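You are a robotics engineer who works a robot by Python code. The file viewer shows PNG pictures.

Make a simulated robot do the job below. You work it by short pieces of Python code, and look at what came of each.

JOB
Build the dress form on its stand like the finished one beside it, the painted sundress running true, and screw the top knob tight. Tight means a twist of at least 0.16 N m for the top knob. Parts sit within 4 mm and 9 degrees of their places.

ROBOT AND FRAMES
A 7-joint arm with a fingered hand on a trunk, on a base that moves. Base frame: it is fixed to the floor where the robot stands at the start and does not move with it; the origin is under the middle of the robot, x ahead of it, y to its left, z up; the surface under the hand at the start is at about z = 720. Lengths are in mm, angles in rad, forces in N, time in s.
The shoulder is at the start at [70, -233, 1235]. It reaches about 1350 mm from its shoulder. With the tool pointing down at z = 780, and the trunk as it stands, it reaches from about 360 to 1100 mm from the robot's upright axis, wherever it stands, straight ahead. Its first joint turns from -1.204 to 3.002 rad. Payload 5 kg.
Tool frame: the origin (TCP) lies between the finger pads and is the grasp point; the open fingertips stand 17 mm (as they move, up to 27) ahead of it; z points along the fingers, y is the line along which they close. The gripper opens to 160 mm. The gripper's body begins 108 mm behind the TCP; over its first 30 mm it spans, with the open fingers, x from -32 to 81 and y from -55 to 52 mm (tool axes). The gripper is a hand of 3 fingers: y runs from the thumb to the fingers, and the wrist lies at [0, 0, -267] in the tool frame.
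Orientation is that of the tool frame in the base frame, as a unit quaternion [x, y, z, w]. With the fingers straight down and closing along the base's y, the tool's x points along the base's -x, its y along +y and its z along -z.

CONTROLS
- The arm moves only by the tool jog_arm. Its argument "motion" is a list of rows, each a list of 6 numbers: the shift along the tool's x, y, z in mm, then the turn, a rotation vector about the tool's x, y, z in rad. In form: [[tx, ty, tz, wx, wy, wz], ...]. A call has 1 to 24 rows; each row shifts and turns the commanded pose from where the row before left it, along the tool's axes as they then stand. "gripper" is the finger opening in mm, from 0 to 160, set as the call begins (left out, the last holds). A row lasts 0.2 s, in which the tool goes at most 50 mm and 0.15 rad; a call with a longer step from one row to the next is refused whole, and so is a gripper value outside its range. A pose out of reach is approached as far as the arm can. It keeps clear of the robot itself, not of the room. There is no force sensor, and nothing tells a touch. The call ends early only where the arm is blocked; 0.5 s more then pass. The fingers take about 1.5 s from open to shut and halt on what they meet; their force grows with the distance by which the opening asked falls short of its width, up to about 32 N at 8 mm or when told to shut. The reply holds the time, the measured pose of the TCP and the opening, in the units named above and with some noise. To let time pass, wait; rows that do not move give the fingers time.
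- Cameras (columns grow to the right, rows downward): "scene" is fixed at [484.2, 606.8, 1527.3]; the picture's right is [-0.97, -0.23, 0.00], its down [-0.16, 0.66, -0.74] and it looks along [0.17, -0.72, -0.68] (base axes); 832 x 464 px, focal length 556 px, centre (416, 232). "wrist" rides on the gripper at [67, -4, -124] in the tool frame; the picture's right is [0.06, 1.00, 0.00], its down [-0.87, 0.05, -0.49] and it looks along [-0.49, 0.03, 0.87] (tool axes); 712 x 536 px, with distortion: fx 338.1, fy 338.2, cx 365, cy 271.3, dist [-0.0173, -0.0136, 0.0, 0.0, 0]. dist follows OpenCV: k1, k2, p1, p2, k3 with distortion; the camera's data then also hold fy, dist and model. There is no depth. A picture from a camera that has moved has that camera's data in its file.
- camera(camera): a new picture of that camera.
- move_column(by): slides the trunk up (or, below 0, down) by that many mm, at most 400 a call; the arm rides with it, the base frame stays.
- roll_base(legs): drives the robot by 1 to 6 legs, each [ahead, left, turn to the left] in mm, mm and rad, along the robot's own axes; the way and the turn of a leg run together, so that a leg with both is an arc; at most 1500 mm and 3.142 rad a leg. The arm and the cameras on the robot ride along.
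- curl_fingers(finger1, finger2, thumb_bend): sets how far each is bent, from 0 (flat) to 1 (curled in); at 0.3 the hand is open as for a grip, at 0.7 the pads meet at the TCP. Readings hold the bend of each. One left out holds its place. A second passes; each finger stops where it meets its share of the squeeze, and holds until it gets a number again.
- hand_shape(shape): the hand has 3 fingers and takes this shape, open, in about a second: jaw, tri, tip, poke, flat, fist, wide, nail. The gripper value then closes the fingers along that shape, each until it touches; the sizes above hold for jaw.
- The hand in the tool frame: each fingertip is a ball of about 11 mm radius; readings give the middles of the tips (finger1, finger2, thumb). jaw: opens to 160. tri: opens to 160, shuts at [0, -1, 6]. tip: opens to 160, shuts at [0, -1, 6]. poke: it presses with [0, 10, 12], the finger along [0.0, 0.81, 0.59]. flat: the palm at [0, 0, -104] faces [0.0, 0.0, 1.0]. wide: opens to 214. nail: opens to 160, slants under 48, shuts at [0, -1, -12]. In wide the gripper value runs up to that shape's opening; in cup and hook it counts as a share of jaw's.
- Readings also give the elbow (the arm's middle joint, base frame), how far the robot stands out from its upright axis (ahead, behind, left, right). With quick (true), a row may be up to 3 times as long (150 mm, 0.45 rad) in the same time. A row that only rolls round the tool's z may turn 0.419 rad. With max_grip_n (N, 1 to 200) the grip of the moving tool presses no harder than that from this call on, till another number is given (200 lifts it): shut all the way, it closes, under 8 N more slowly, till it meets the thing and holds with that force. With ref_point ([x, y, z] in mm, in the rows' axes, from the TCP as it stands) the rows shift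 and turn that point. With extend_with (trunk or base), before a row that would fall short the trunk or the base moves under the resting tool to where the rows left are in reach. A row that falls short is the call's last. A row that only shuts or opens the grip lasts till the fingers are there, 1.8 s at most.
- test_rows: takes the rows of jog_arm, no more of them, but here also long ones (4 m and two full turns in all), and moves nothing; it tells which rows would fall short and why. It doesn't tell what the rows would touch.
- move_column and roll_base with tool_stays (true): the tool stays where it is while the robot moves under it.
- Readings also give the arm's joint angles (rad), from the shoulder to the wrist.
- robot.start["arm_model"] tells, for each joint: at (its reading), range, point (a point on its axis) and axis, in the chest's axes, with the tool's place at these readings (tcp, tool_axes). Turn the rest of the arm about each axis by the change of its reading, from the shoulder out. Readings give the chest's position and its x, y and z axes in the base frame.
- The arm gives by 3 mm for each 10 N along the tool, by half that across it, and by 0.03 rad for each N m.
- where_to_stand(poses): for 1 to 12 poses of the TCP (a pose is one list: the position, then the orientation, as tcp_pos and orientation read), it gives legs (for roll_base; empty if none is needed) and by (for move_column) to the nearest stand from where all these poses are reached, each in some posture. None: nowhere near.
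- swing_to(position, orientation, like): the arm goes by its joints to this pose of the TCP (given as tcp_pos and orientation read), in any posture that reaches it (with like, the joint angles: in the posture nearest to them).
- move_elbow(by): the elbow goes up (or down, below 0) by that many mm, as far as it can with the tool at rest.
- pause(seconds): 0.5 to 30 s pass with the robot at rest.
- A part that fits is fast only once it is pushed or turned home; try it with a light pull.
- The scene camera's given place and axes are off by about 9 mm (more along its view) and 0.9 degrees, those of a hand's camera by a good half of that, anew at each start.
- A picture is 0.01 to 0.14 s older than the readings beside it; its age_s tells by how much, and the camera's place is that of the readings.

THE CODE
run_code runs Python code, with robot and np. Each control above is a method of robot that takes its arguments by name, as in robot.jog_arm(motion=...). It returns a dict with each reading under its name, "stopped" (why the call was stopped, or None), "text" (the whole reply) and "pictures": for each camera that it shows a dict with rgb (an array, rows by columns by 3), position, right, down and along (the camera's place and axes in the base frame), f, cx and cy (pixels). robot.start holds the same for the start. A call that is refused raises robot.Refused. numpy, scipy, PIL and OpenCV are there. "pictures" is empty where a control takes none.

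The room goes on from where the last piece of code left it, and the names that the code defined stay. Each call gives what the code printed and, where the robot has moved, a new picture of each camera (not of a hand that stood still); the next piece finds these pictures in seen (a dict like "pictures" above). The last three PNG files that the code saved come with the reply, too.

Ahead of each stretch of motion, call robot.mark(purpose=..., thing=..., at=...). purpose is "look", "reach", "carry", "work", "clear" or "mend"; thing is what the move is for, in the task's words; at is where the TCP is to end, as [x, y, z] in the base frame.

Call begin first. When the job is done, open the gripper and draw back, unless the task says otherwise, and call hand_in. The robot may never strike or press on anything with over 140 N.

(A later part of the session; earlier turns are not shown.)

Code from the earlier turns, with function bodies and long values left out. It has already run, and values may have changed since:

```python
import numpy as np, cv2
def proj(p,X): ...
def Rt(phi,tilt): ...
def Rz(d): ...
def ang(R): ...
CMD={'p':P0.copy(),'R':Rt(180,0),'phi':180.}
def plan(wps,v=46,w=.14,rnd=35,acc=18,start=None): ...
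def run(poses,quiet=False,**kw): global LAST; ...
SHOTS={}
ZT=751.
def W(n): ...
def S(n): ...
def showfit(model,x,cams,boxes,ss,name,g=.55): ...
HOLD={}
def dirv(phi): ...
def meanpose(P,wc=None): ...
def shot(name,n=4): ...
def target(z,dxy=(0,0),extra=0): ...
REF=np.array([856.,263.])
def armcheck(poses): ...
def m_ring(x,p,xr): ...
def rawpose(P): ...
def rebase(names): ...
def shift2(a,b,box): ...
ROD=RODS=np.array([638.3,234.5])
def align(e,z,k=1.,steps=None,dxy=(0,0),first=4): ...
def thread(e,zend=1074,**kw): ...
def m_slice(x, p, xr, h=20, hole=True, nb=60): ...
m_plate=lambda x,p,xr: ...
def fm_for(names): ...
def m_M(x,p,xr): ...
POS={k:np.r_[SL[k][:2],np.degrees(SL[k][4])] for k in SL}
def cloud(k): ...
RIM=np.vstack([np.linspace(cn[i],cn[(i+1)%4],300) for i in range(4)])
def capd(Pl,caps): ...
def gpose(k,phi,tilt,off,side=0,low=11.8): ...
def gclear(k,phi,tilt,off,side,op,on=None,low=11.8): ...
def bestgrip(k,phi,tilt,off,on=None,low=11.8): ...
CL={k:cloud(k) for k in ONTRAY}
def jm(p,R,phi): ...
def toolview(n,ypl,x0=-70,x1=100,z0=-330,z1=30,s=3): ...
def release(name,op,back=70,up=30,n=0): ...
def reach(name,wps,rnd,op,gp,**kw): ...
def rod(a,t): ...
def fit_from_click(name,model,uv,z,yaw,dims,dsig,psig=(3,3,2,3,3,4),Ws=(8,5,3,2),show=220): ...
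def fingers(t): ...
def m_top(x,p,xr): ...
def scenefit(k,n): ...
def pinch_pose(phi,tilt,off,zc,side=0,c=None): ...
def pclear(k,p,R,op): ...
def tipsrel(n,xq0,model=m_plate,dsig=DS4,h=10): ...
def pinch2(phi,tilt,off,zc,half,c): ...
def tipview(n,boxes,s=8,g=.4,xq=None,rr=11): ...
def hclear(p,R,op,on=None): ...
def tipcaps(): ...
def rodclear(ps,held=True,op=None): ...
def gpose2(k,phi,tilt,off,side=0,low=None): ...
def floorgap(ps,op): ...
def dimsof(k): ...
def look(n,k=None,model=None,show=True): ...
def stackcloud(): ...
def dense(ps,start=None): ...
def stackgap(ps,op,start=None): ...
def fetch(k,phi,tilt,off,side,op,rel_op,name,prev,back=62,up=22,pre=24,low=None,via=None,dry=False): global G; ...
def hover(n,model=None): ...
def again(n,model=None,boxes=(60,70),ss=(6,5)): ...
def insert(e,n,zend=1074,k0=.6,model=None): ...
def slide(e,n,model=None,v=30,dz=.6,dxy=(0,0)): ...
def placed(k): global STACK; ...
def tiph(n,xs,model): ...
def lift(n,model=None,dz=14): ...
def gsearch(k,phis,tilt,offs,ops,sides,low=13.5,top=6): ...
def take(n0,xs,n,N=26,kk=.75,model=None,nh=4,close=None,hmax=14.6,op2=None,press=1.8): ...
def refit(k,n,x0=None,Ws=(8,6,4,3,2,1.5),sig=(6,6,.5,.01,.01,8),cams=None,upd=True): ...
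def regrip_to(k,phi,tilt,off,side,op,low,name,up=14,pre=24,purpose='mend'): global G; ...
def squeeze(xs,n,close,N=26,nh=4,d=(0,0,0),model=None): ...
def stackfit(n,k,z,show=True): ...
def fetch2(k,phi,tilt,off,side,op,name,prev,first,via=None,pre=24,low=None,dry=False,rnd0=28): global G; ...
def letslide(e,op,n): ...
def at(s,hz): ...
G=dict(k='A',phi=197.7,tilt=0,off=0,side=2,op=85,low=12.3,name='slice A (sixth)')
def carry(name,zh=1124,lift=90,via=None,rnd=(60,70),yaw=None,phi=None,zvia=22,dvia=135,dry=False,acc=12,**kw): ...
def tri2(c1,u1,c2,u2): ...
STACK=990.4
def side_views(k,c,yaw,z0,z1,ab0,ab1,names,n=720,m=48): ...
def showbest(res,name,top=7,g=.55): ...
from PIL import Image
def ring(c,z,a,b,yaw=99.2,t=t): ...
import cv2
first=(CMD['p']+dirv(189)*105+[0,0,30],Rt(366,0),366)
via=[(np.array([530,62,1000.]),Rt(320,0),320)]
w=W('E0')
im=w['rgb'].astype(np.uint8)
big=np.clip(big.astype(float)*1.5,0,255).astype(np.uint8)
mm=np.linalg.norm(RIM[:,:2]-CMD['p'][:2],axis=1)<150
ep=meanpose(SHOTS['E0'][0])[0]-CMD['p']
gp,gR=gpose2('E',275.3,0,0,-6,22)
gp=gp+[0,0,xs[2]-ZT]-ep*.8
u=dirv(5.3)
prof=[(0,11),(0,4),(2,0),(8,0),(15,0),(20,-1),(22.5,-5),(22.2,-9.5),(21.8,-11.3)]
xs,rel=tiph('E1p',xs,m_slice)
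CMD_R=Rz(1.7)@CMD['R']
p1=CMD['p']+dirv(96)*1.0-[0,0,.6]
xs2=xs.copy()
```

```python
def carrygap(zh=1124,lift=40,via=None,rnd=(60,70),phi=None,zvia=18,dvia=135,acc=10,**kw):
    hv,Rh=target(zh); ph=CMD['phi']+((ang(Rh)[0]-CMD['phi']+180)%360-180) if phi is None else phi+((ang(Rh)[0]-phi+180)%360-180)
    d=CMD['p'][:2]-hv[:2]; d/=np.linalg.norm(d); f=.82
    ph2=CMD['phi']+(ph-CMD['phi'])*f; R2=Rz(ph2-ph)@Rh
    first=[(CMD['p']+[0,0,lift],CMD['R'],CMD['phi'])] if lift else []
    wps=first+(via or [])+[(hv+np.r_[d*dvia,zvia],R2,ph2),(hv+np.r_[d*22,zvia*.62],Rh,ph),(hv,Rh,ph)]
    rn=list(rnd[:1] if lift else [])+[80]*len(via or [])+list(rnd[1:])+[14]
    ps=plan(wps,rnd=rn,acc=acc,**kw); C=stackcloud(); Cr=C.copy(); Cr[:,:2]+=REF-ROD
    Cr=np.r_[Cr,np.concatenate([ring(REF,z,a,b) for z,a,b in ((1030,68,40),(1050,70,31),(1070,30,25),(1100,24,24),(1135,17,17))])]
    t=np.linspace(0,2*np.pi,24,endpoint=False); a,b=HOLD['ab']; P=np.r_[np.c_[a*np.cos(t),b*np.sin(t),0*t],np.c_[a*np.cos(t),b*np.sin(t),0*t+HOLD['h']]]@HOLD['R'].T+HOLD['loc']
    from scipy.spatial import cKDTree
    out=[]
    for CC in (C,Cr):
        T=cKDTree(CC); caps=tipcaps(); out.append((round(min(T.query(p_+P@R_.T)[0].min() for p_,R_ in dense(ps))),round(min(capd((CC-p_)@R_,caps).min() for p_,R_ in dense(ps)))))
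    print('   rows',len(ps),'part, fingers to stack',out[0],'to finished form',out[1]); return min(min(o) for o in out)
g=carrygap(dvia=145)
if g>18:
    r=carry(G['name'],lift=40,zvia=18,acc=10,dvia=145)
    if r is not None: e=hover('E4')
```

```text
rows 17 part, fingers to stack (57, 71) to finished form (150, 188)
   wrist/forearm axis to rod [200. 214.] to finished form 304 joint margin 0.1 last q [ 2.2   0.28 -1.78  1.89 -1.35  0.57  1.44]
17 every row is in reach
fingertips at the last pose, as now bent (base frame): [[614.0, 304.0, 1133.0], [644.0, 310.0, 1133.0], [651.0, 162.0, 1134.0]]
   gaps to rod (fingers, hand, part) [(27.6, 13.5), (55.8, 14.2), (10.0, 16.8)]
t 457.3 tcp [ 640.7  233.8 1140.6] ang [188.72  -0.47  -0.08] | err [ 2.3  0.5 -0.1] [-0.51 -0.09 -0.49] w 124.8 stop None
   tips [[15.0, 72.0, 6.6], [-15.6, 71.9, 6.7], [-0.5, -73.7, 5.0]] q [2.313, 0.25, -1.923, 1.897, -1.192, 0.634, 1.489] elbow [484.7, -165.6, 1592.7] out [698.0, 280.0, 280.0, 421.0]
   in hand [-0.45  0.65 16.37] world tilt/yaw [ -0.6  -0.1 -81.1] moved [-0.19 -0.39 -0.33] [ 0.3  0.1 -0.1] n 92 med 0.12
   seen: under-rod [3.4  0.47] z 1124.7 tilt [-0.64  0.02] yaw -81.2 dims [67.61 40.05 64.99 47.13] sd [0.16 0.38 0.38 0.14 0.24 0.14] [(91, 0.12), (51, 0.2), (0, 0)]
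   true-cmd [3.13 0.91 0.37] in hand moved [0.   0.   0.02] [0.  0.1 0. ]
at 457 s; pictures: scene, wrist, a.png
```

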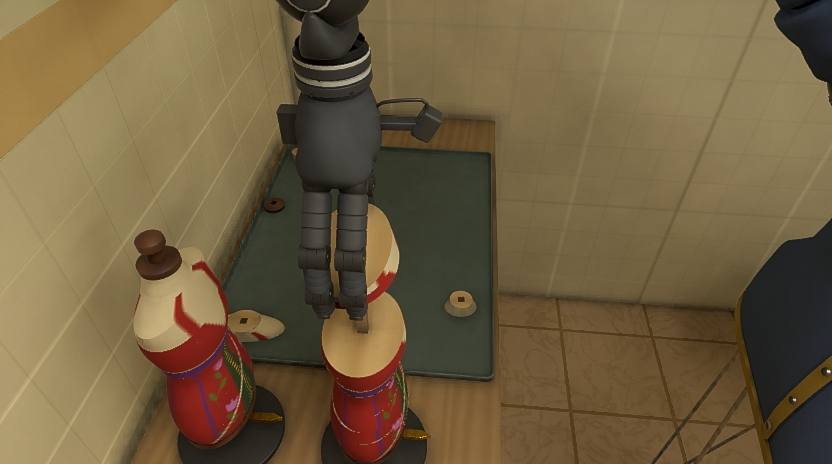

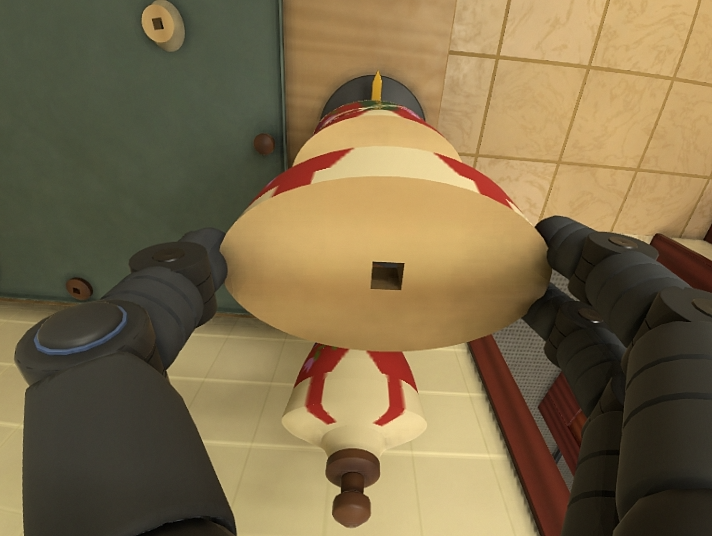

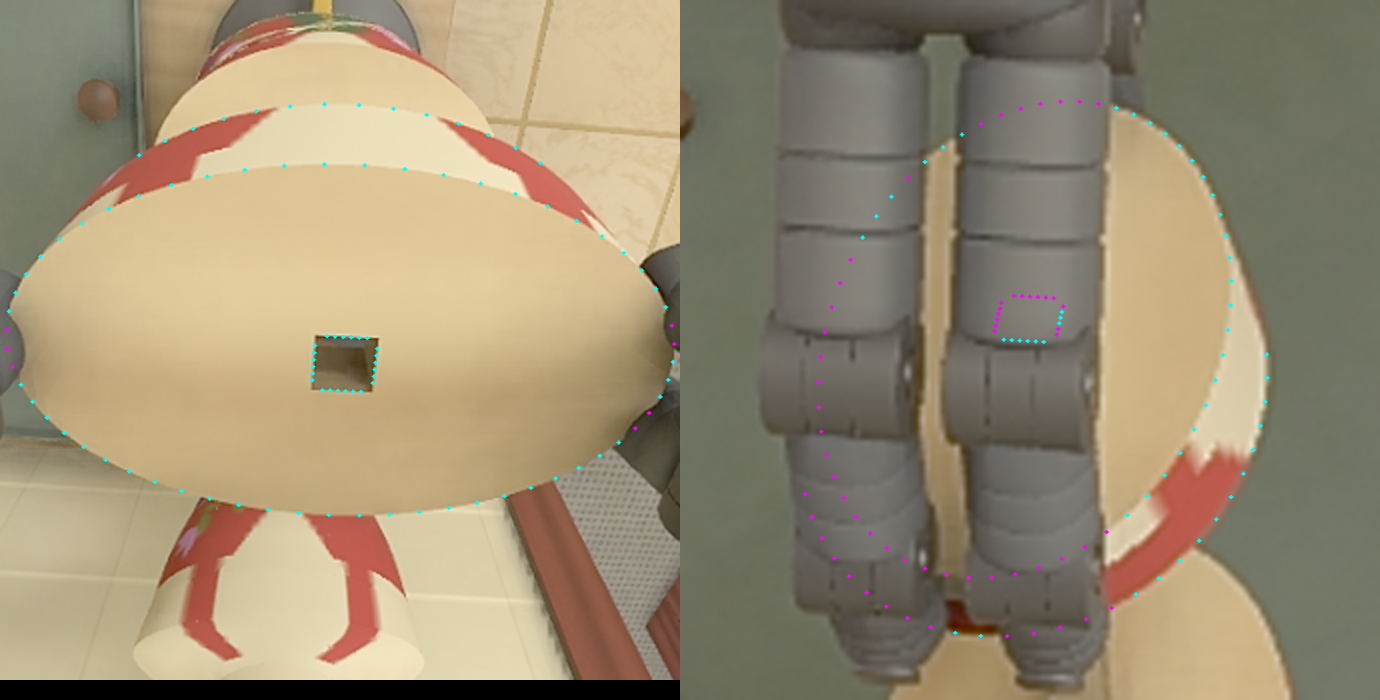

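```python
e=insert(e,'E5',zend=1074,k0=.75)
```

```text
seen: under-rod [0.84 1.28] z 1104.8 tilt [0.24 0.16] yaw -80.9 dims [67.61 40.11 64.94 47.17] sd [0.16 0.36 0.39 0.14 0.24 0.14] [(90, 0.12), (54, 0.19), (0, 0)]
   true-cmd [3.18 1.9  1.11] in hand moved [-0.03 -0.01  0.02] [-0.   0.1 -0. ]
   seen: under-rod [-0.05 -0.18] z 1102.5 tilt [-0.15 -0.08] yaw -80.8 dims [67.63 40.07 64.99 47.19] sd [0.15 0.36 0.39 0.14 0.24 0.14] [(89, 0.14), (48, 0.16), (0, 0)]
   true-cmd [ 2.63  1.48 -0.39] in hand moved [-0.04  0.01  0.03] [-0.  -0.1 -0. ]
t 460.8 tcp [ 639.   234.6 1089.8] ang [189.06  -0.43   0.38] | err [ 3.1  2.2 -0.9] [-0.47  0.04 -0.39] w 124.4 stop None
   tips [[15.4, 70.9, 7.7], [-15.6, 71.9, 6.7], [0.2, -75.7, 4.2]] q [2.25, 0.253, -1.939, 1.941, -1.152, 0.55, 1.525] elbow [509.8, -169.5, 1565.7] out [696.0, 280.0, 280.0, 425.0]
   seen: under-rod [0.3  0.14] z 1073.8 tilt [-0.14  0.02] yaw -80.8 dims [67.67 40.05 64.98 47.2 ] sd [0.15 0.36 0.4  0.17 0.25 0.16] [(89, 0.12), (52, 0.11), (0, 0)]
   true-cmd [ 2.43  1.56 -0.52] in hand moved [ 0.06 -0.17 -0.03] [-0.  0. -0.]
   on the rod: True
at 461 s; pictures: scene, wrist, a.png
```

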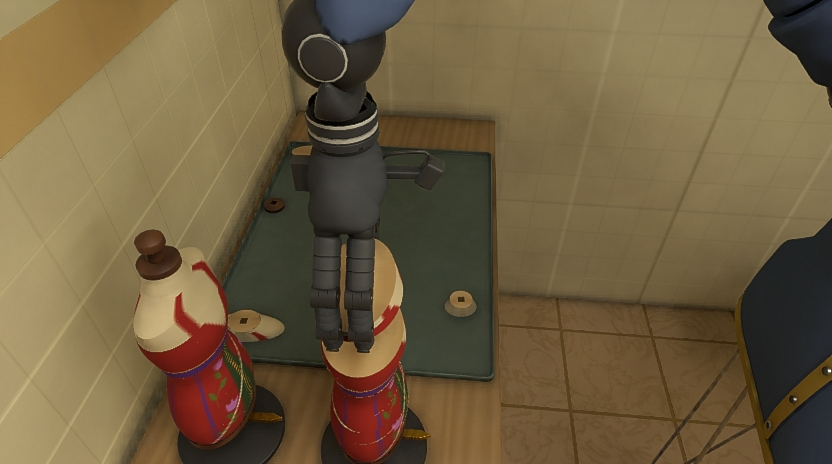

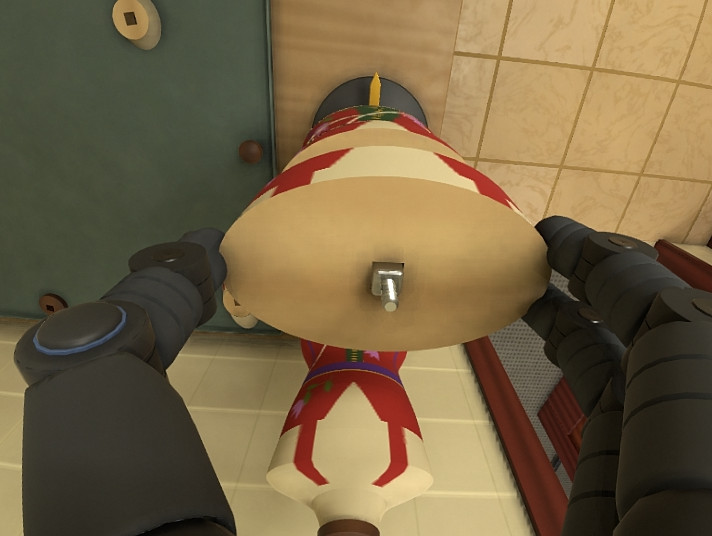

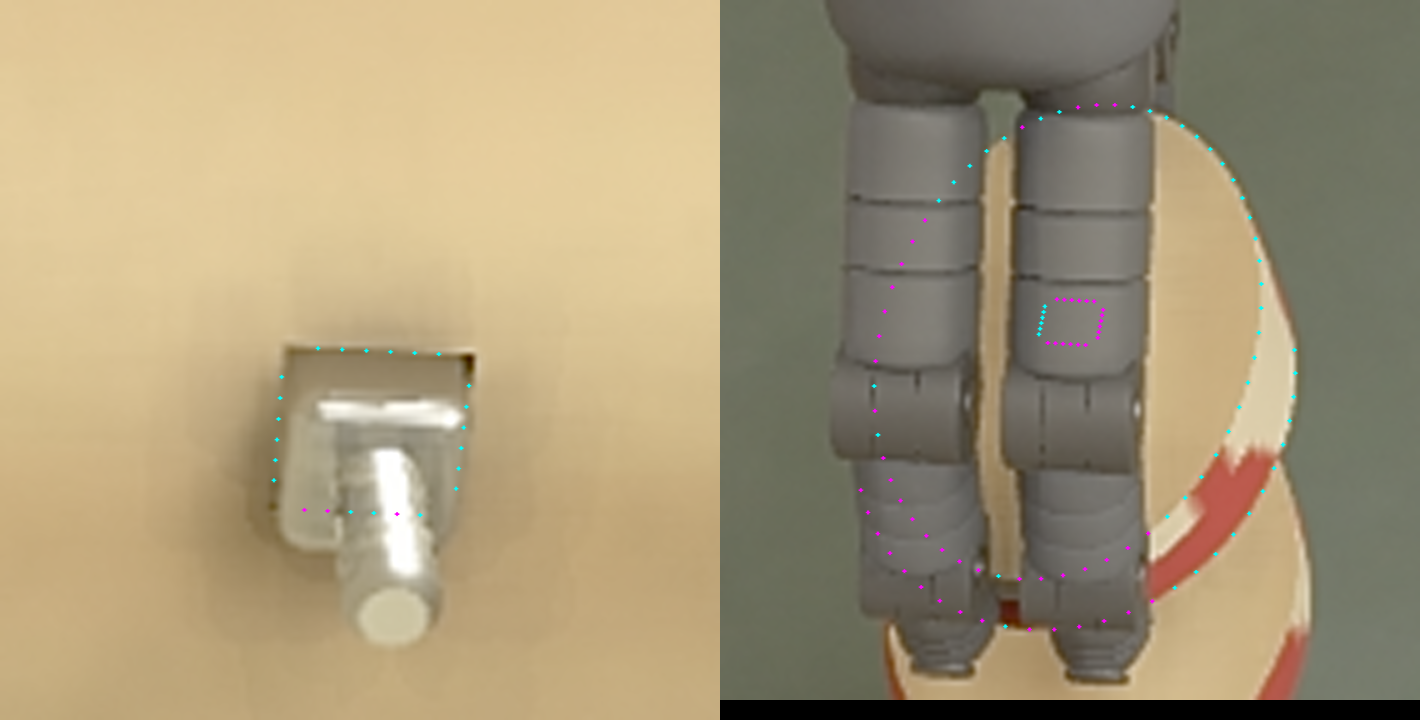

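```python
if e['on']:
    xt=letslide(e,148,'E6')
    if abs(xt[2]-(STACK+20))<2: placed('E')
    print(STACK)
for phi in (276.6,96.6):
    for op in (144,147,150):
        for side in (-3,0,3):
            gp,gR=gpose2('J',phi,0,0,side,10.5); print(phi,op,side,hclear(gp,gR,op+2))
print([n for n in SHOTS][:200])
```

```text
t 463.7 tcp [ 639.3  234.  1026.9] ang [189.06  -0.43   0.38] | err [ 3.4  1.6 -0.7] [-0.47  0.04 -0.39] w 149.1 stop None
   tips [[15.1, 85.2, 7.0], [-15.4, 84.5, 7.0], [-0.6, -86.2, 5.7]] q [2.183, 0.243, -1.981, 1.97, -1.105, 0.454, 1.555] elbow [531.4, -166.4, 1532.0] out [696.0, 280.0, 280.0, 422.0]
   top of E [ 637.7   235.58 1029.64   -0.66   -0.62   97.36] 133 0.22
1030.4
276.6 144 -3 {'rim': -7.6, 'J': 4.6}
276.6 144 0 {'rim': -6.2, 'J': 2.0}
276.6 144 3 {'rim': -3.8, 'J': -0.9}
276.6 147 -3 {'rim': -7.6, 'J': 5.7}
276.6 147 0 {'rim': -7.1, 'J': 3.4}
276.6 147 3 {'rim': -5.0, 'J': 0.4}
276.6 150 -3 {'rim': -7.1, 'J': 6.8}
276.6 150 0 {'rim': -7.6, 'J': 4.8}
276.6 150 3 {'rim': -6.2, 'J': 1.8}
96.6 144 -3 {'rim': -2.3, 'J': 4.6}
96.6 144 0 {'rim': -4.9, 'J': 2.0}
96.6 144 3 {'rim': -6.8, 'J': -0.9}
96.6 147 -3 {'rim': -3.6, 'J': 5.7}
96.6 147 0 {'rim': -6.0, 'J': 3.4}
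96.6 147 3 {'rim': -7.1, 'J': 0.4}
96.6 150 -3 {'rim': -4.9, 'J': 6.8}
96.6 150 0 {'rim': -6.8, 'J': 4.8}
96.6 150 3 {'rim': -7.1, 'J': 1.8}
['start', 'start2', 'c1', 'c2', 'g1a', 'g1', 'h1', 'i1', 'i1b', 'i2', 'i3', 'i4', 'i5', 'rel1', 'p1', 'p2', 'p3', 'p4', 'p5', 'p6', 'p7a', 'p7', 'p8', 'p9a', 'p9', 'p10', 'p11', 'p12', 'p13', 'q1', 'q2', 'q3', 'q4', 'q5', 'q6', 'q7', 'q8', 'q9', 'q10', 's1', 's2a', 's2', 't1', 't2', 't3', 't4', 'u1', 'u2a', 'u2', 'u3', 'u4', 'u5', 'u6', 'r0', 'r1', 'r2', 'r3', 'r4', 'r5', 'r6', 'r7', 'r8', 'r9', 'r10', 'r11', 'r12', 'r13', 'r14', 'r15', 'r16', 'r17', 'r18', 'r19', 'r20', 'r21', 'r22', 'r23', 's3', 's4', 's5', 'k1', 'k2', 'k3', 'k4', 'k5', 'k6a', 'k6c', 'k7', 'b1', 'b2p', 'b2', 'b3', 'b4a', 'b4c', 'b5', 'l1', 'l2p', 'l2', 'l3', 'l4', 'l5a', 'l5c', 'l6', 'd1', 'd2p', 'd2', 'd3', 'd4', 'd5', 'd6', 'd7', 'd8', 'd9', 'd10', 'd11a', 'd11c', 'd12', 'f1', 'f2p', 'f2', 'f3', 'f4', 'f5', 'f6a', 'f6c', 'f7', 'a1', 'a2', 'a3', 'a4', 'a5', 'a6', 'a7p', 'a7', 'a8', 'a9', 'a10', 'a11a', 'a11c', 'a12', 'c1_', 'c2_p', 'c2_', 'c3_', 'c4_', 'c5_a', 'c5_b0', 'c5_c', 'c6_', 'i1_', 'i2_p', 'i2_', 'i3_', 'i4_', 'i5_', 'i6_a', 'i6_c', 'i7_', 'g1_', 'g2_p', 'g2_', 'g3_', 'g4_', 'g5_', 'g6_a', 'g6_c', 'g7_', 's0', 'H0', 'H1p', 'H1', 'H2', 'H3', 'H4a', 'H4c', 'H5', 'E0', 'E1', 'E1p', 'E2', 'E3', 'E4', 'E5a', 'E5b0', 'E5c', 'E6']
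at 464 s; pictures: scene, wrist, a.png
```

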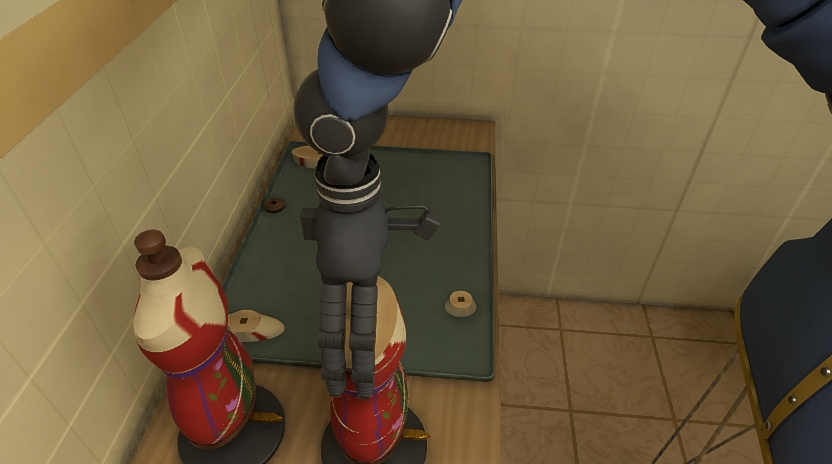

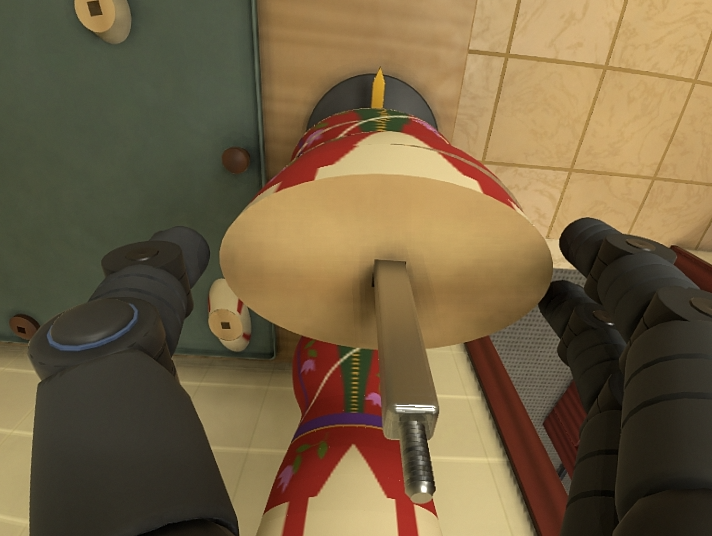

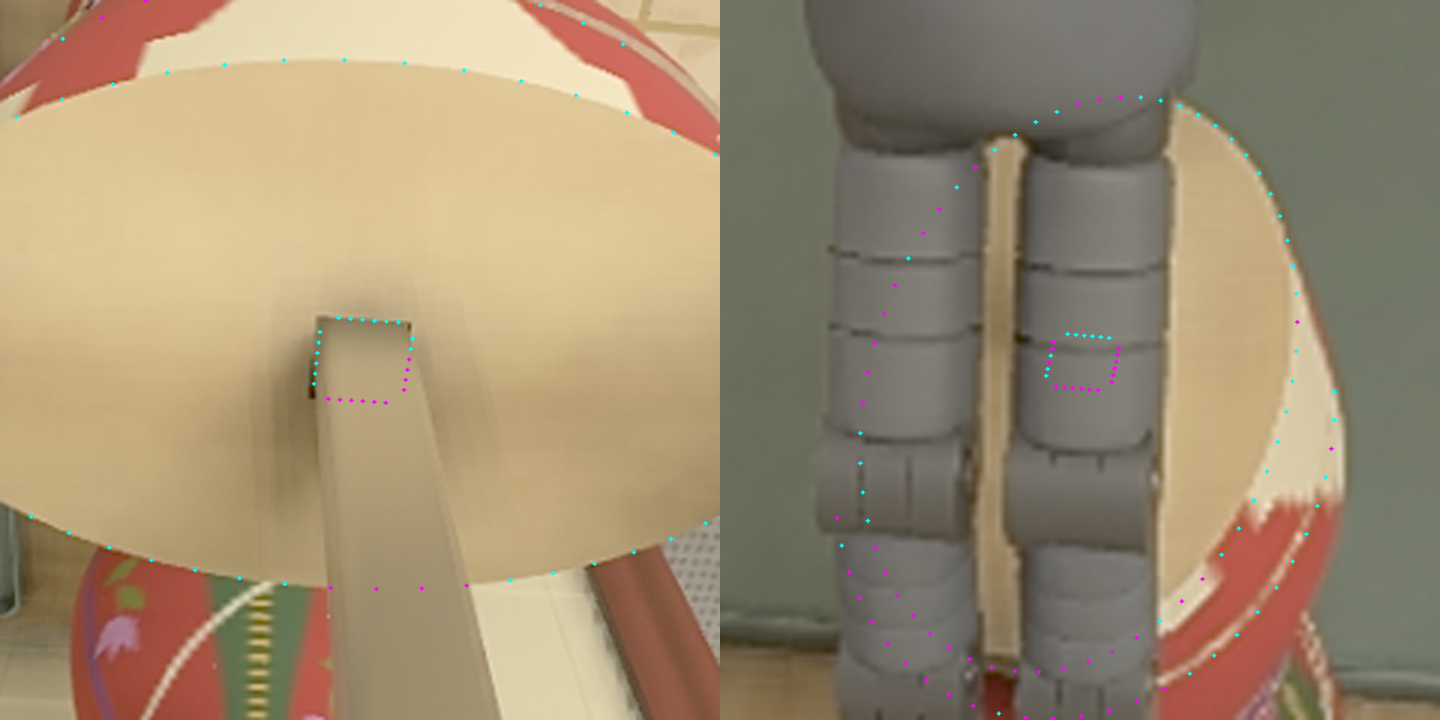

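```python
s=S('E0'); im=s['rgb'].astype(np.uint8); x0,y0,x1,y1=200,95,380,345; sc=5
big=cv2.resize(im[y0:y1,x0:x1],None,fx=sc,fy=sc,interpolation=cv2.INTER_CUBIC); big=np.clip(big.astype(float)*1.7,0,255).astype(np.uint8)
b2=big.copy()
RB=RIM[RIM[:,0]>950]
n_=dirv(8.3)
back=RIM[(RIM[:,:2]@n_[:2])>(RIM[:,:2]@n_[:2]).max()-6]
print(len(back),back[[0,-1]],np.degrees(np.arctan2(*(back[-1]-back[0])[[1,0]])))
for d,z,col in ((0,732,(0,255,255)),(15,720,(0,255,0)),(30,720,(255,0,255))):
    X=back[::5].copy(); X+=n_*d; X[:,2]=z
    for u_,v_ in proj(s,X): cv2.circle(b2,(int((u_-x0+.5)*sc),int((v_-y0+.5)*sc)),1,col,-1)
Image.fromarray(np.hstack([big,b2])).save('a.png')
w=W('H0'); im=w['rgb'].astype(np.uint8); big=cv2.resize(im[400:536,180:620],None,fx=3.5,fy=3.5,interpolation=cv2.INTER_CUBIC); big=np.clip(big.astype(float)*1.5,0,255).astype(np.uint8); b2=big.copy()
for d,z,col in ((0,732,(0,255,255)),(15,720,(0,255,0)),(30,720,(255,0,255))):
    X=back[::5].copy(); X+=n_*d; X[:,2]=z
    for u_,v_ in proj(w,X): cv2.circle(b2,(int((u_-180+.5)*3.5),int((v_-400+.5)*3.5)),1,col,-1)
Image.fromarray(np.vstack([big,b2])).save('b.png')
```

```text
306 [[1075.755 -494.844  732.   ]
 [1075.755 -494.844  732.   ]] 0.0
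at 464 s; pictures: a.png, b.png
```

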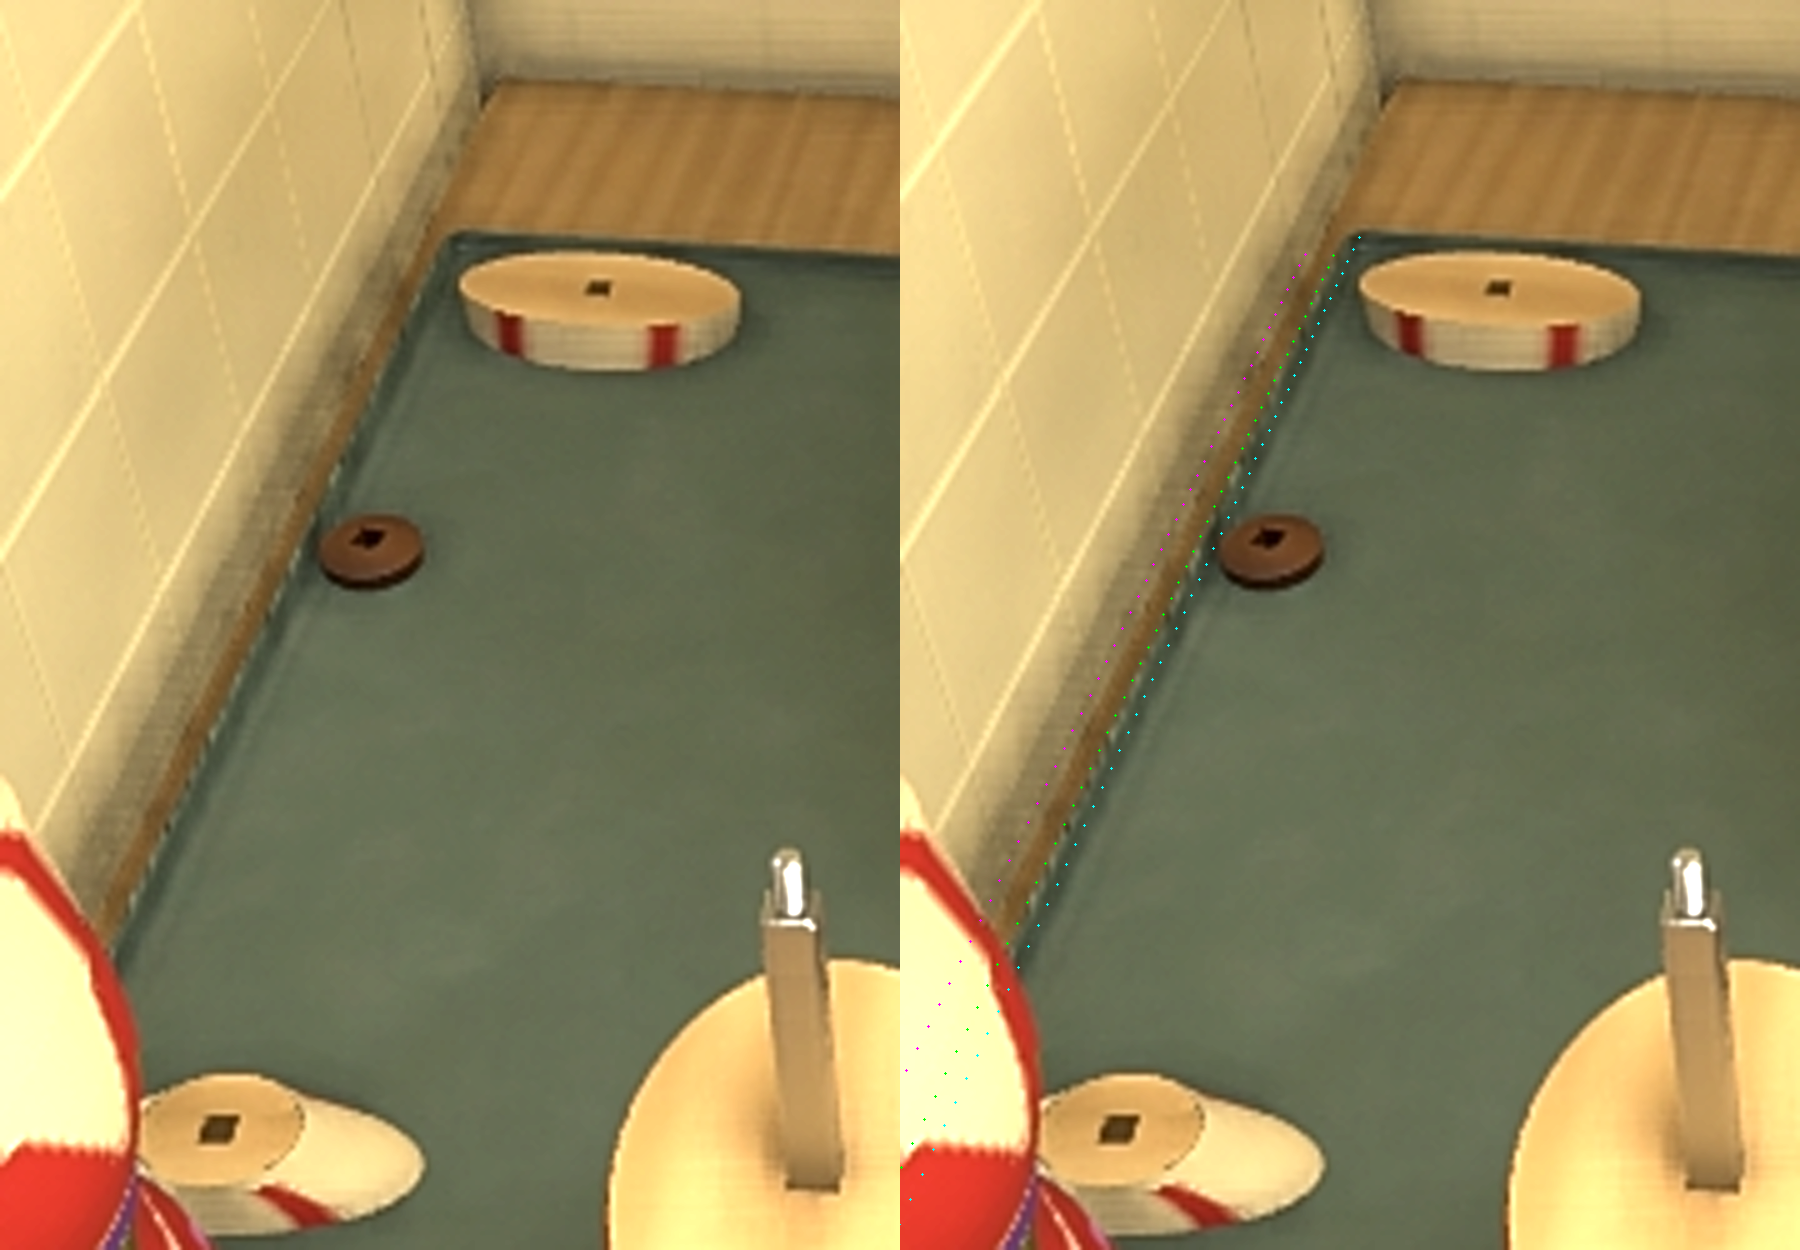

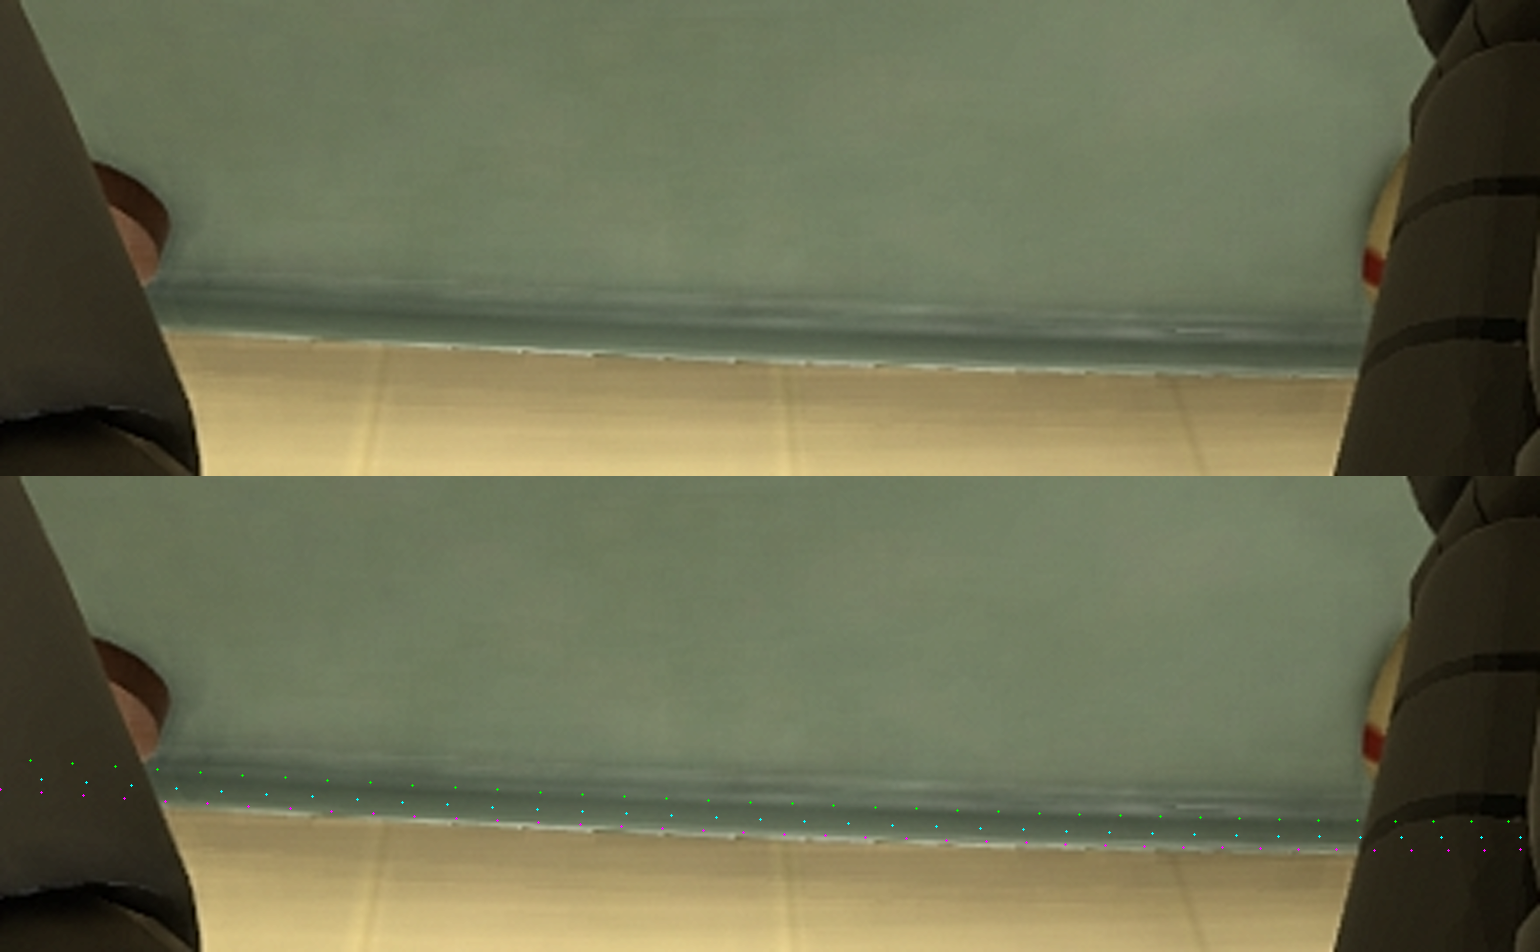

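```python
def refcloud():
    C=stackcloud().copy(); C[:,:2]+=REF-ROD
    return np.r_[C,np.concatenate([ring(REF,z,a,b) for z,a,b in ((1030,68,40),(1040,69,36),(1050,70,31),(1060,50,28),(1070,30,25),(1085,24,24),(1100,24,24),(1120,17,17),(1135,17,17))])]
def boxd(X,lo,hi): return np.linalg.norm(np.maximum(np.maximum(np.array(lo)-X,X-np.array(hi)),0),axis=1).min()
def handgap(C,ps):
    return round(min(min(boxd((C-p_)@R_,[-35,-104,-167],[35,101,17]),boxd((C-p_)@R_,[-35,-30,-170],[90,30,-104])) for p_,R_ in dense(ps)))
WALLN=dirv(8.3); WALLD=(back@WALLN).max()+27
def wallgap(ps,op=160):
    y=op/2+24; B=np.array([[x,s_*y,z] for x in (-35,35) for s_ in (-1,1) for z in (17,-110)]+[[90,s_*25,z] for s_ in (-1,1) for z in (-104,-150)]+[[x,yy,-267] for x in (-60,60) for yy in (-60,60)])
    return round(min((WALLD-(p_+B@R_.T)@WALLN).min() for p_,R_,_ in ps))
def fetchpath(k,phi,tilt,off,side,first,via=None,pre=24,low=None,rnd0=28):
    gp,gR=gpose2(k,phi,tilt,off,side,low); d=first[0][:2]-gp[:2]; d/=np.linalg.norm(d); dph=phi-CMD['phi']
    wps=[first]+(via or [])+[(gp+np.r_[d*40,pre+40],Rt(phi-dph*.06,tilt),phi-dph*.06),(gp+[0,0,pre],gR,phi)]
    return plan(wps,rnd=[rnd0]+[70]*len(via or [])+[35],acc=14)
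first=(CMD['p']+dirv(9)*62+[0,0,34],Rt(189,0),189); via=[(np.array([745,40,1020.]),Rt(172,0),172)]
ps=fetchpath('J',96.6,0,0,-7,first,via,pre=16,low=21); print('ref',handgap(refcloud(),ps),'wall',wallgap(ps,150))
r=fetch2('J',96.6,0,0,-7,150,'slice J of the dress form','E',first,via=via,low=21,pre=16,dry=True)
```

```text
ref 54 wall 26
   grip gaps {'J': 3.3, 'rim': 5.7}
   wrist/forearm axis to rod [186. 272.] to finished form 205 joint margin 0.17 last q [ 1.67  0.57 -2.4   0.7  -1.08  0.63  1.7 ]
   rows 22 gaps to rod [[(35.9, 4.0), (17.0, 0.0)], [(35.8, 4.0), (17.0, 0.0)]] to tray things (11.1, 'J', 21) to stack 6
   every row is in reach
NOT RUN
at 464 s; pictures: scene, wrist
```

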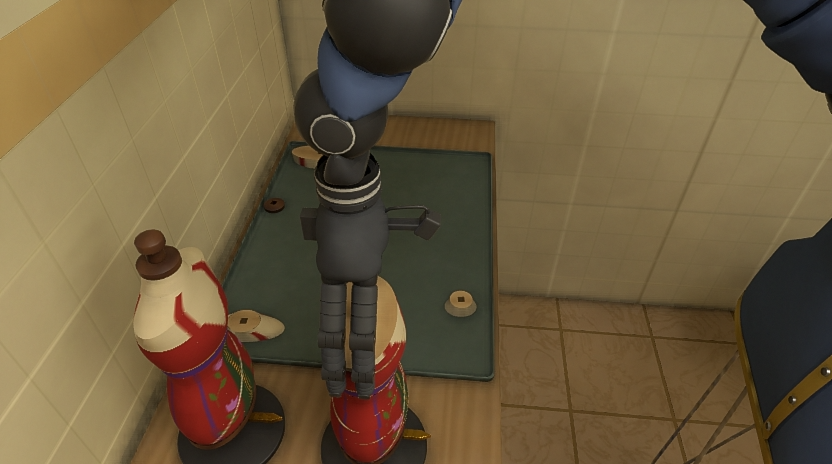

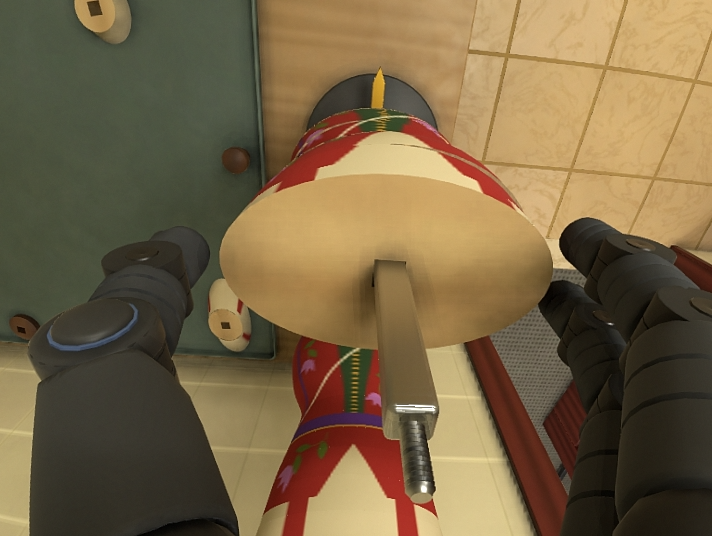

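```python
r=fetch2('J',96.6,0,0,-7,150,'slice J of the dress form','E',first,via=via,low=21,pre=18)
xs=look('J0')
def rimshow(n,fn='b.png'):
    w=W(n); im=w['rgb'].astype(np.uint8); big=cv2.resize(im,None,fx=2,fy=2,interpolation=cv2.INTER_CUBIC); big=np.clip(big.astype(float)*1.4,0,255).astype(np.uint8)
    mm=np.linalg.norm(RIM[:,:2]-CMD['p'][:2],axis=1)<170
    for u_,v_ in proj(w,RIM[mm]): cv2.circle(big,(int((u_+.5)*2),int((v_+.5)*2)),1,(0,255,255),-1)
    Image.fromarray(big).save(fn)
rimshow('J0')
```

```text
grip gaps {'J': 3.3, 'rim': 5.7}
   wrist/forearm axis to rod [186. 272.] to finished form 205 joint margin 0.17 last q [ 1.68  0.57 -2.4   0.7  -1.08  0.63  1.7 ]
   rows 22 gaps to rod [[(35.9, 4.0), (17.0, 0.0)], [(35.8, 4.0), (17.0, 0.0)]] to tray things (12.7, 'J', 21) to stack 6
   every row is in reach
t 469.2 tcp [ 969.2 -454.9  774.2] ang [96.32  0.49 -0.03] | err [-4.6 -3.   4.6] [-0.49 -0.03 -0.28] w 150.3 stop None
   tips [[14.4, 85.8, 7.4], [-15.1, 85.8, 7.4], [-0.2, -86.5, 4.9]] q [1.66, 0.609, -2.238, 0.7, -1.194, 0.497, 1.625] elbow [548.4, -360.4, 1245.4] out [1071.0, 280.0, 280.0, 680.0]
   seen [ 982.81 -449.28  742.25   -0.04    0.15    6.7    70.01   30.97   67.72   40.07] shift [ 2.03  1.86 -2.21] 101 0.1 pose-cmd [-2.37 -1.97  2.86]
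at 469 s; pictures: scene, wrist, a.png, b.png
```

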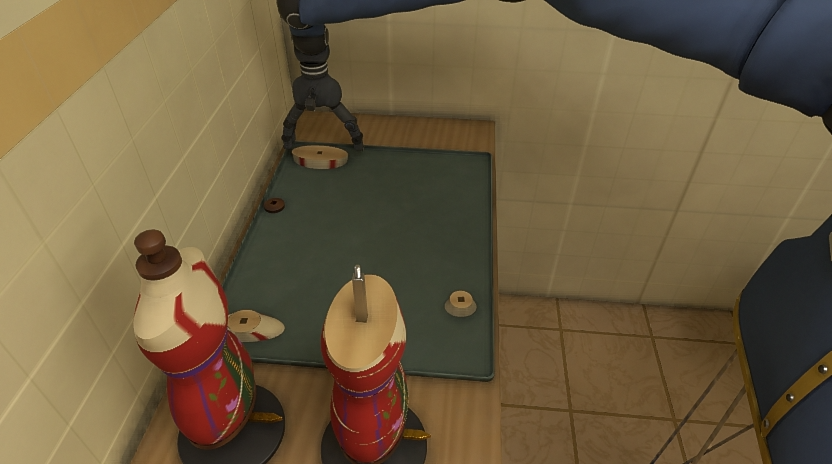

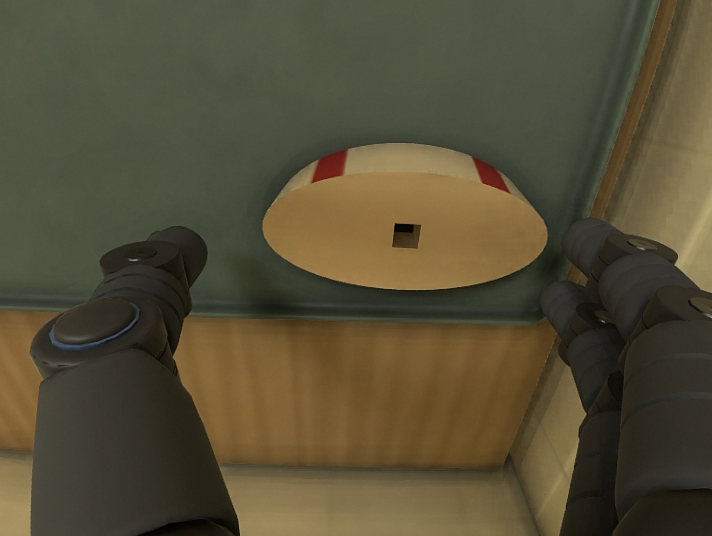

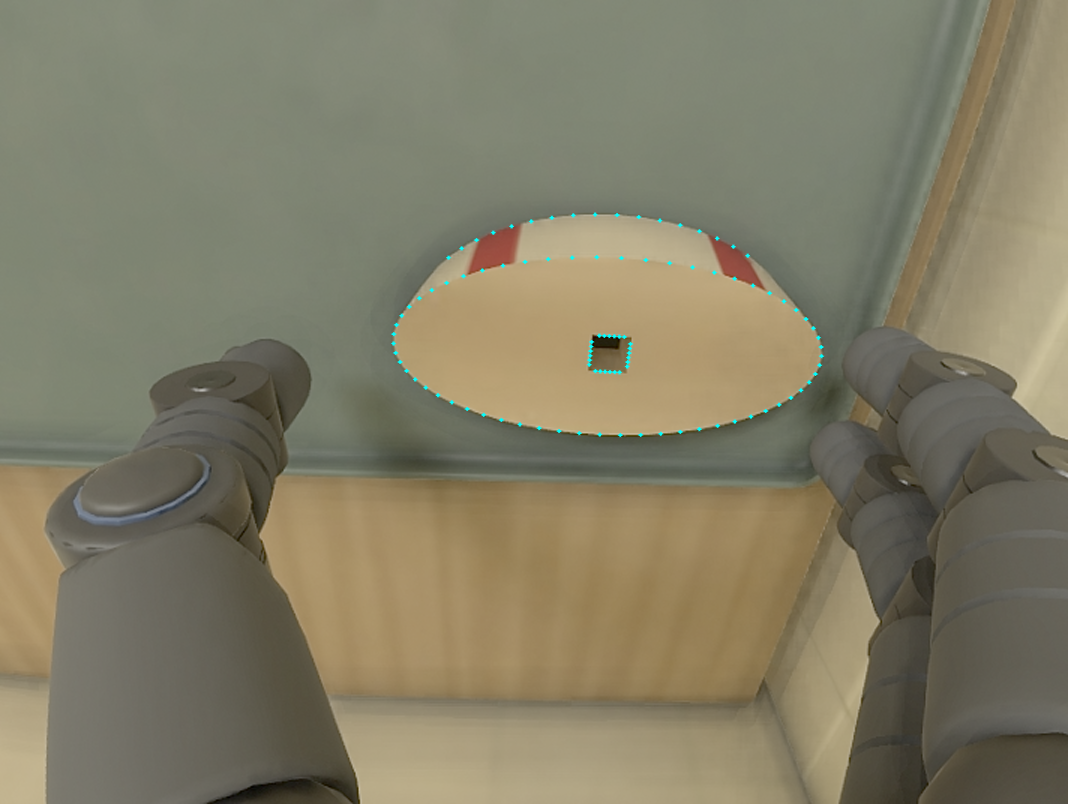

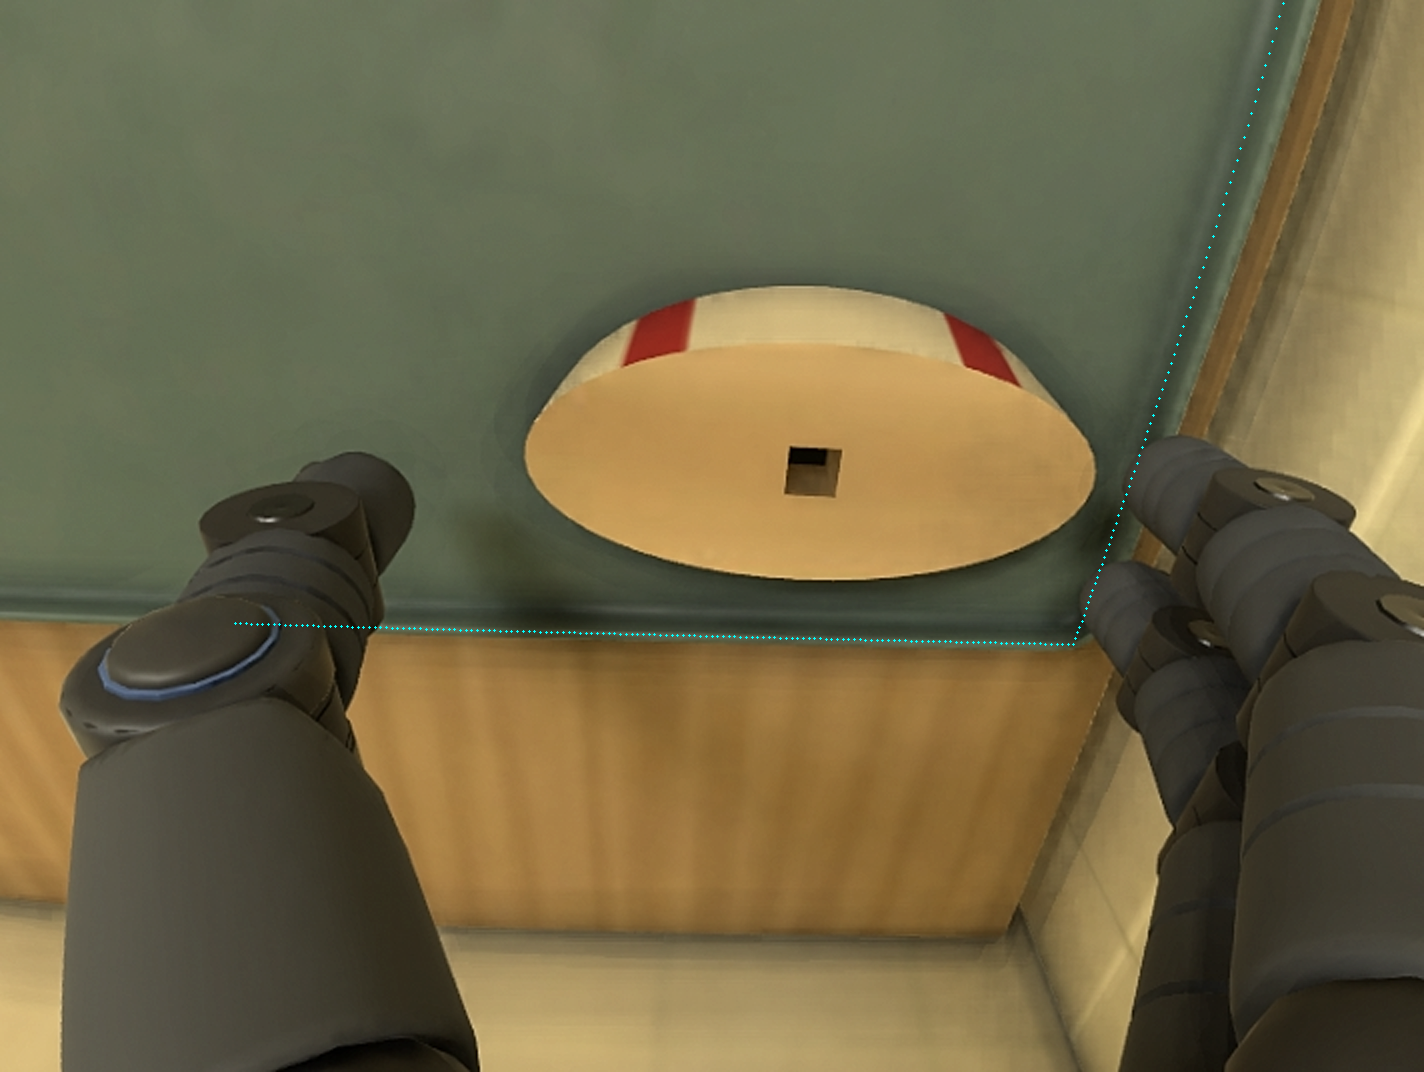

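```python
ep=meanpose(SHOTS['J0'][0])[0]-CMD['p']; d=xs[:3]-np.r_[POS['J'][:2],ZT]
gp,gR=gpose2('J',96.8,0,0,-7,22); gp=gp+d-ep*[.85,.85,.9]; u=dirv(186.7); print(gp,CMD['p'],gp-CMD['p'])
lat=gp-CMD['p']; h0=-lat[2]
prof=[(0,h0*.55),(0,5),(1.5,-1),(5,-5),(7.5,-9),(7.5,-11.3)]
robot.mark(purpose='reach',thing='slice J of the dress form',at=(gp+u*7.5-[0,0,11.3]).tolist())
r=run([(gp+u*a+[0,0,b],gR,96.8) for a,b in prof])
x1=xs.copy(); x1[:3]=np.r_[POS['J'][:2],ZT]+d*.7+u*4
xs1,rel=tiph('J1',x1,m_slice); print(xs1.round(1))
showfit(m_slice,xs1,[W('J1')],[(0,0,712,536)],[1.5],'a.png')
```

```text
[ 977.876 -448.433  747.816] [ 973.834 -451.942  769.6  ] [  4.042   3.509 -21.784]
t 470.7 tcp [ 967.3 -452.6  741.6] ang [96.32  0.49 -0.03] | err [-3.1 -3.3  5.1] [-0.49 -0.03 -0.48] w 150.3 stop None
   tips [[14.4, 85.8, 7.4], [-15.1, 85.8, 7.4], [-0.2, -86.5, 4.9]] q [1.618, 0.611, -2.217, 0.696, -1.168, 0.476, 1.634] elbow [548.7, -360.3, 1228.3] out [1068.0, 280.0, 280.0, 678.0]
   tips before closing [[75.7, 14.7, 11.7], [75.8, -15.3, 11.8], [-96.6, -1.0, 12.1]] 97 0.13
[ 978.6 -449.5  742.3   -0.1    0.2    6.3   70.    30.9   67.7   40.1]
at 471 s; pictures: scene, wrist, a.png
```

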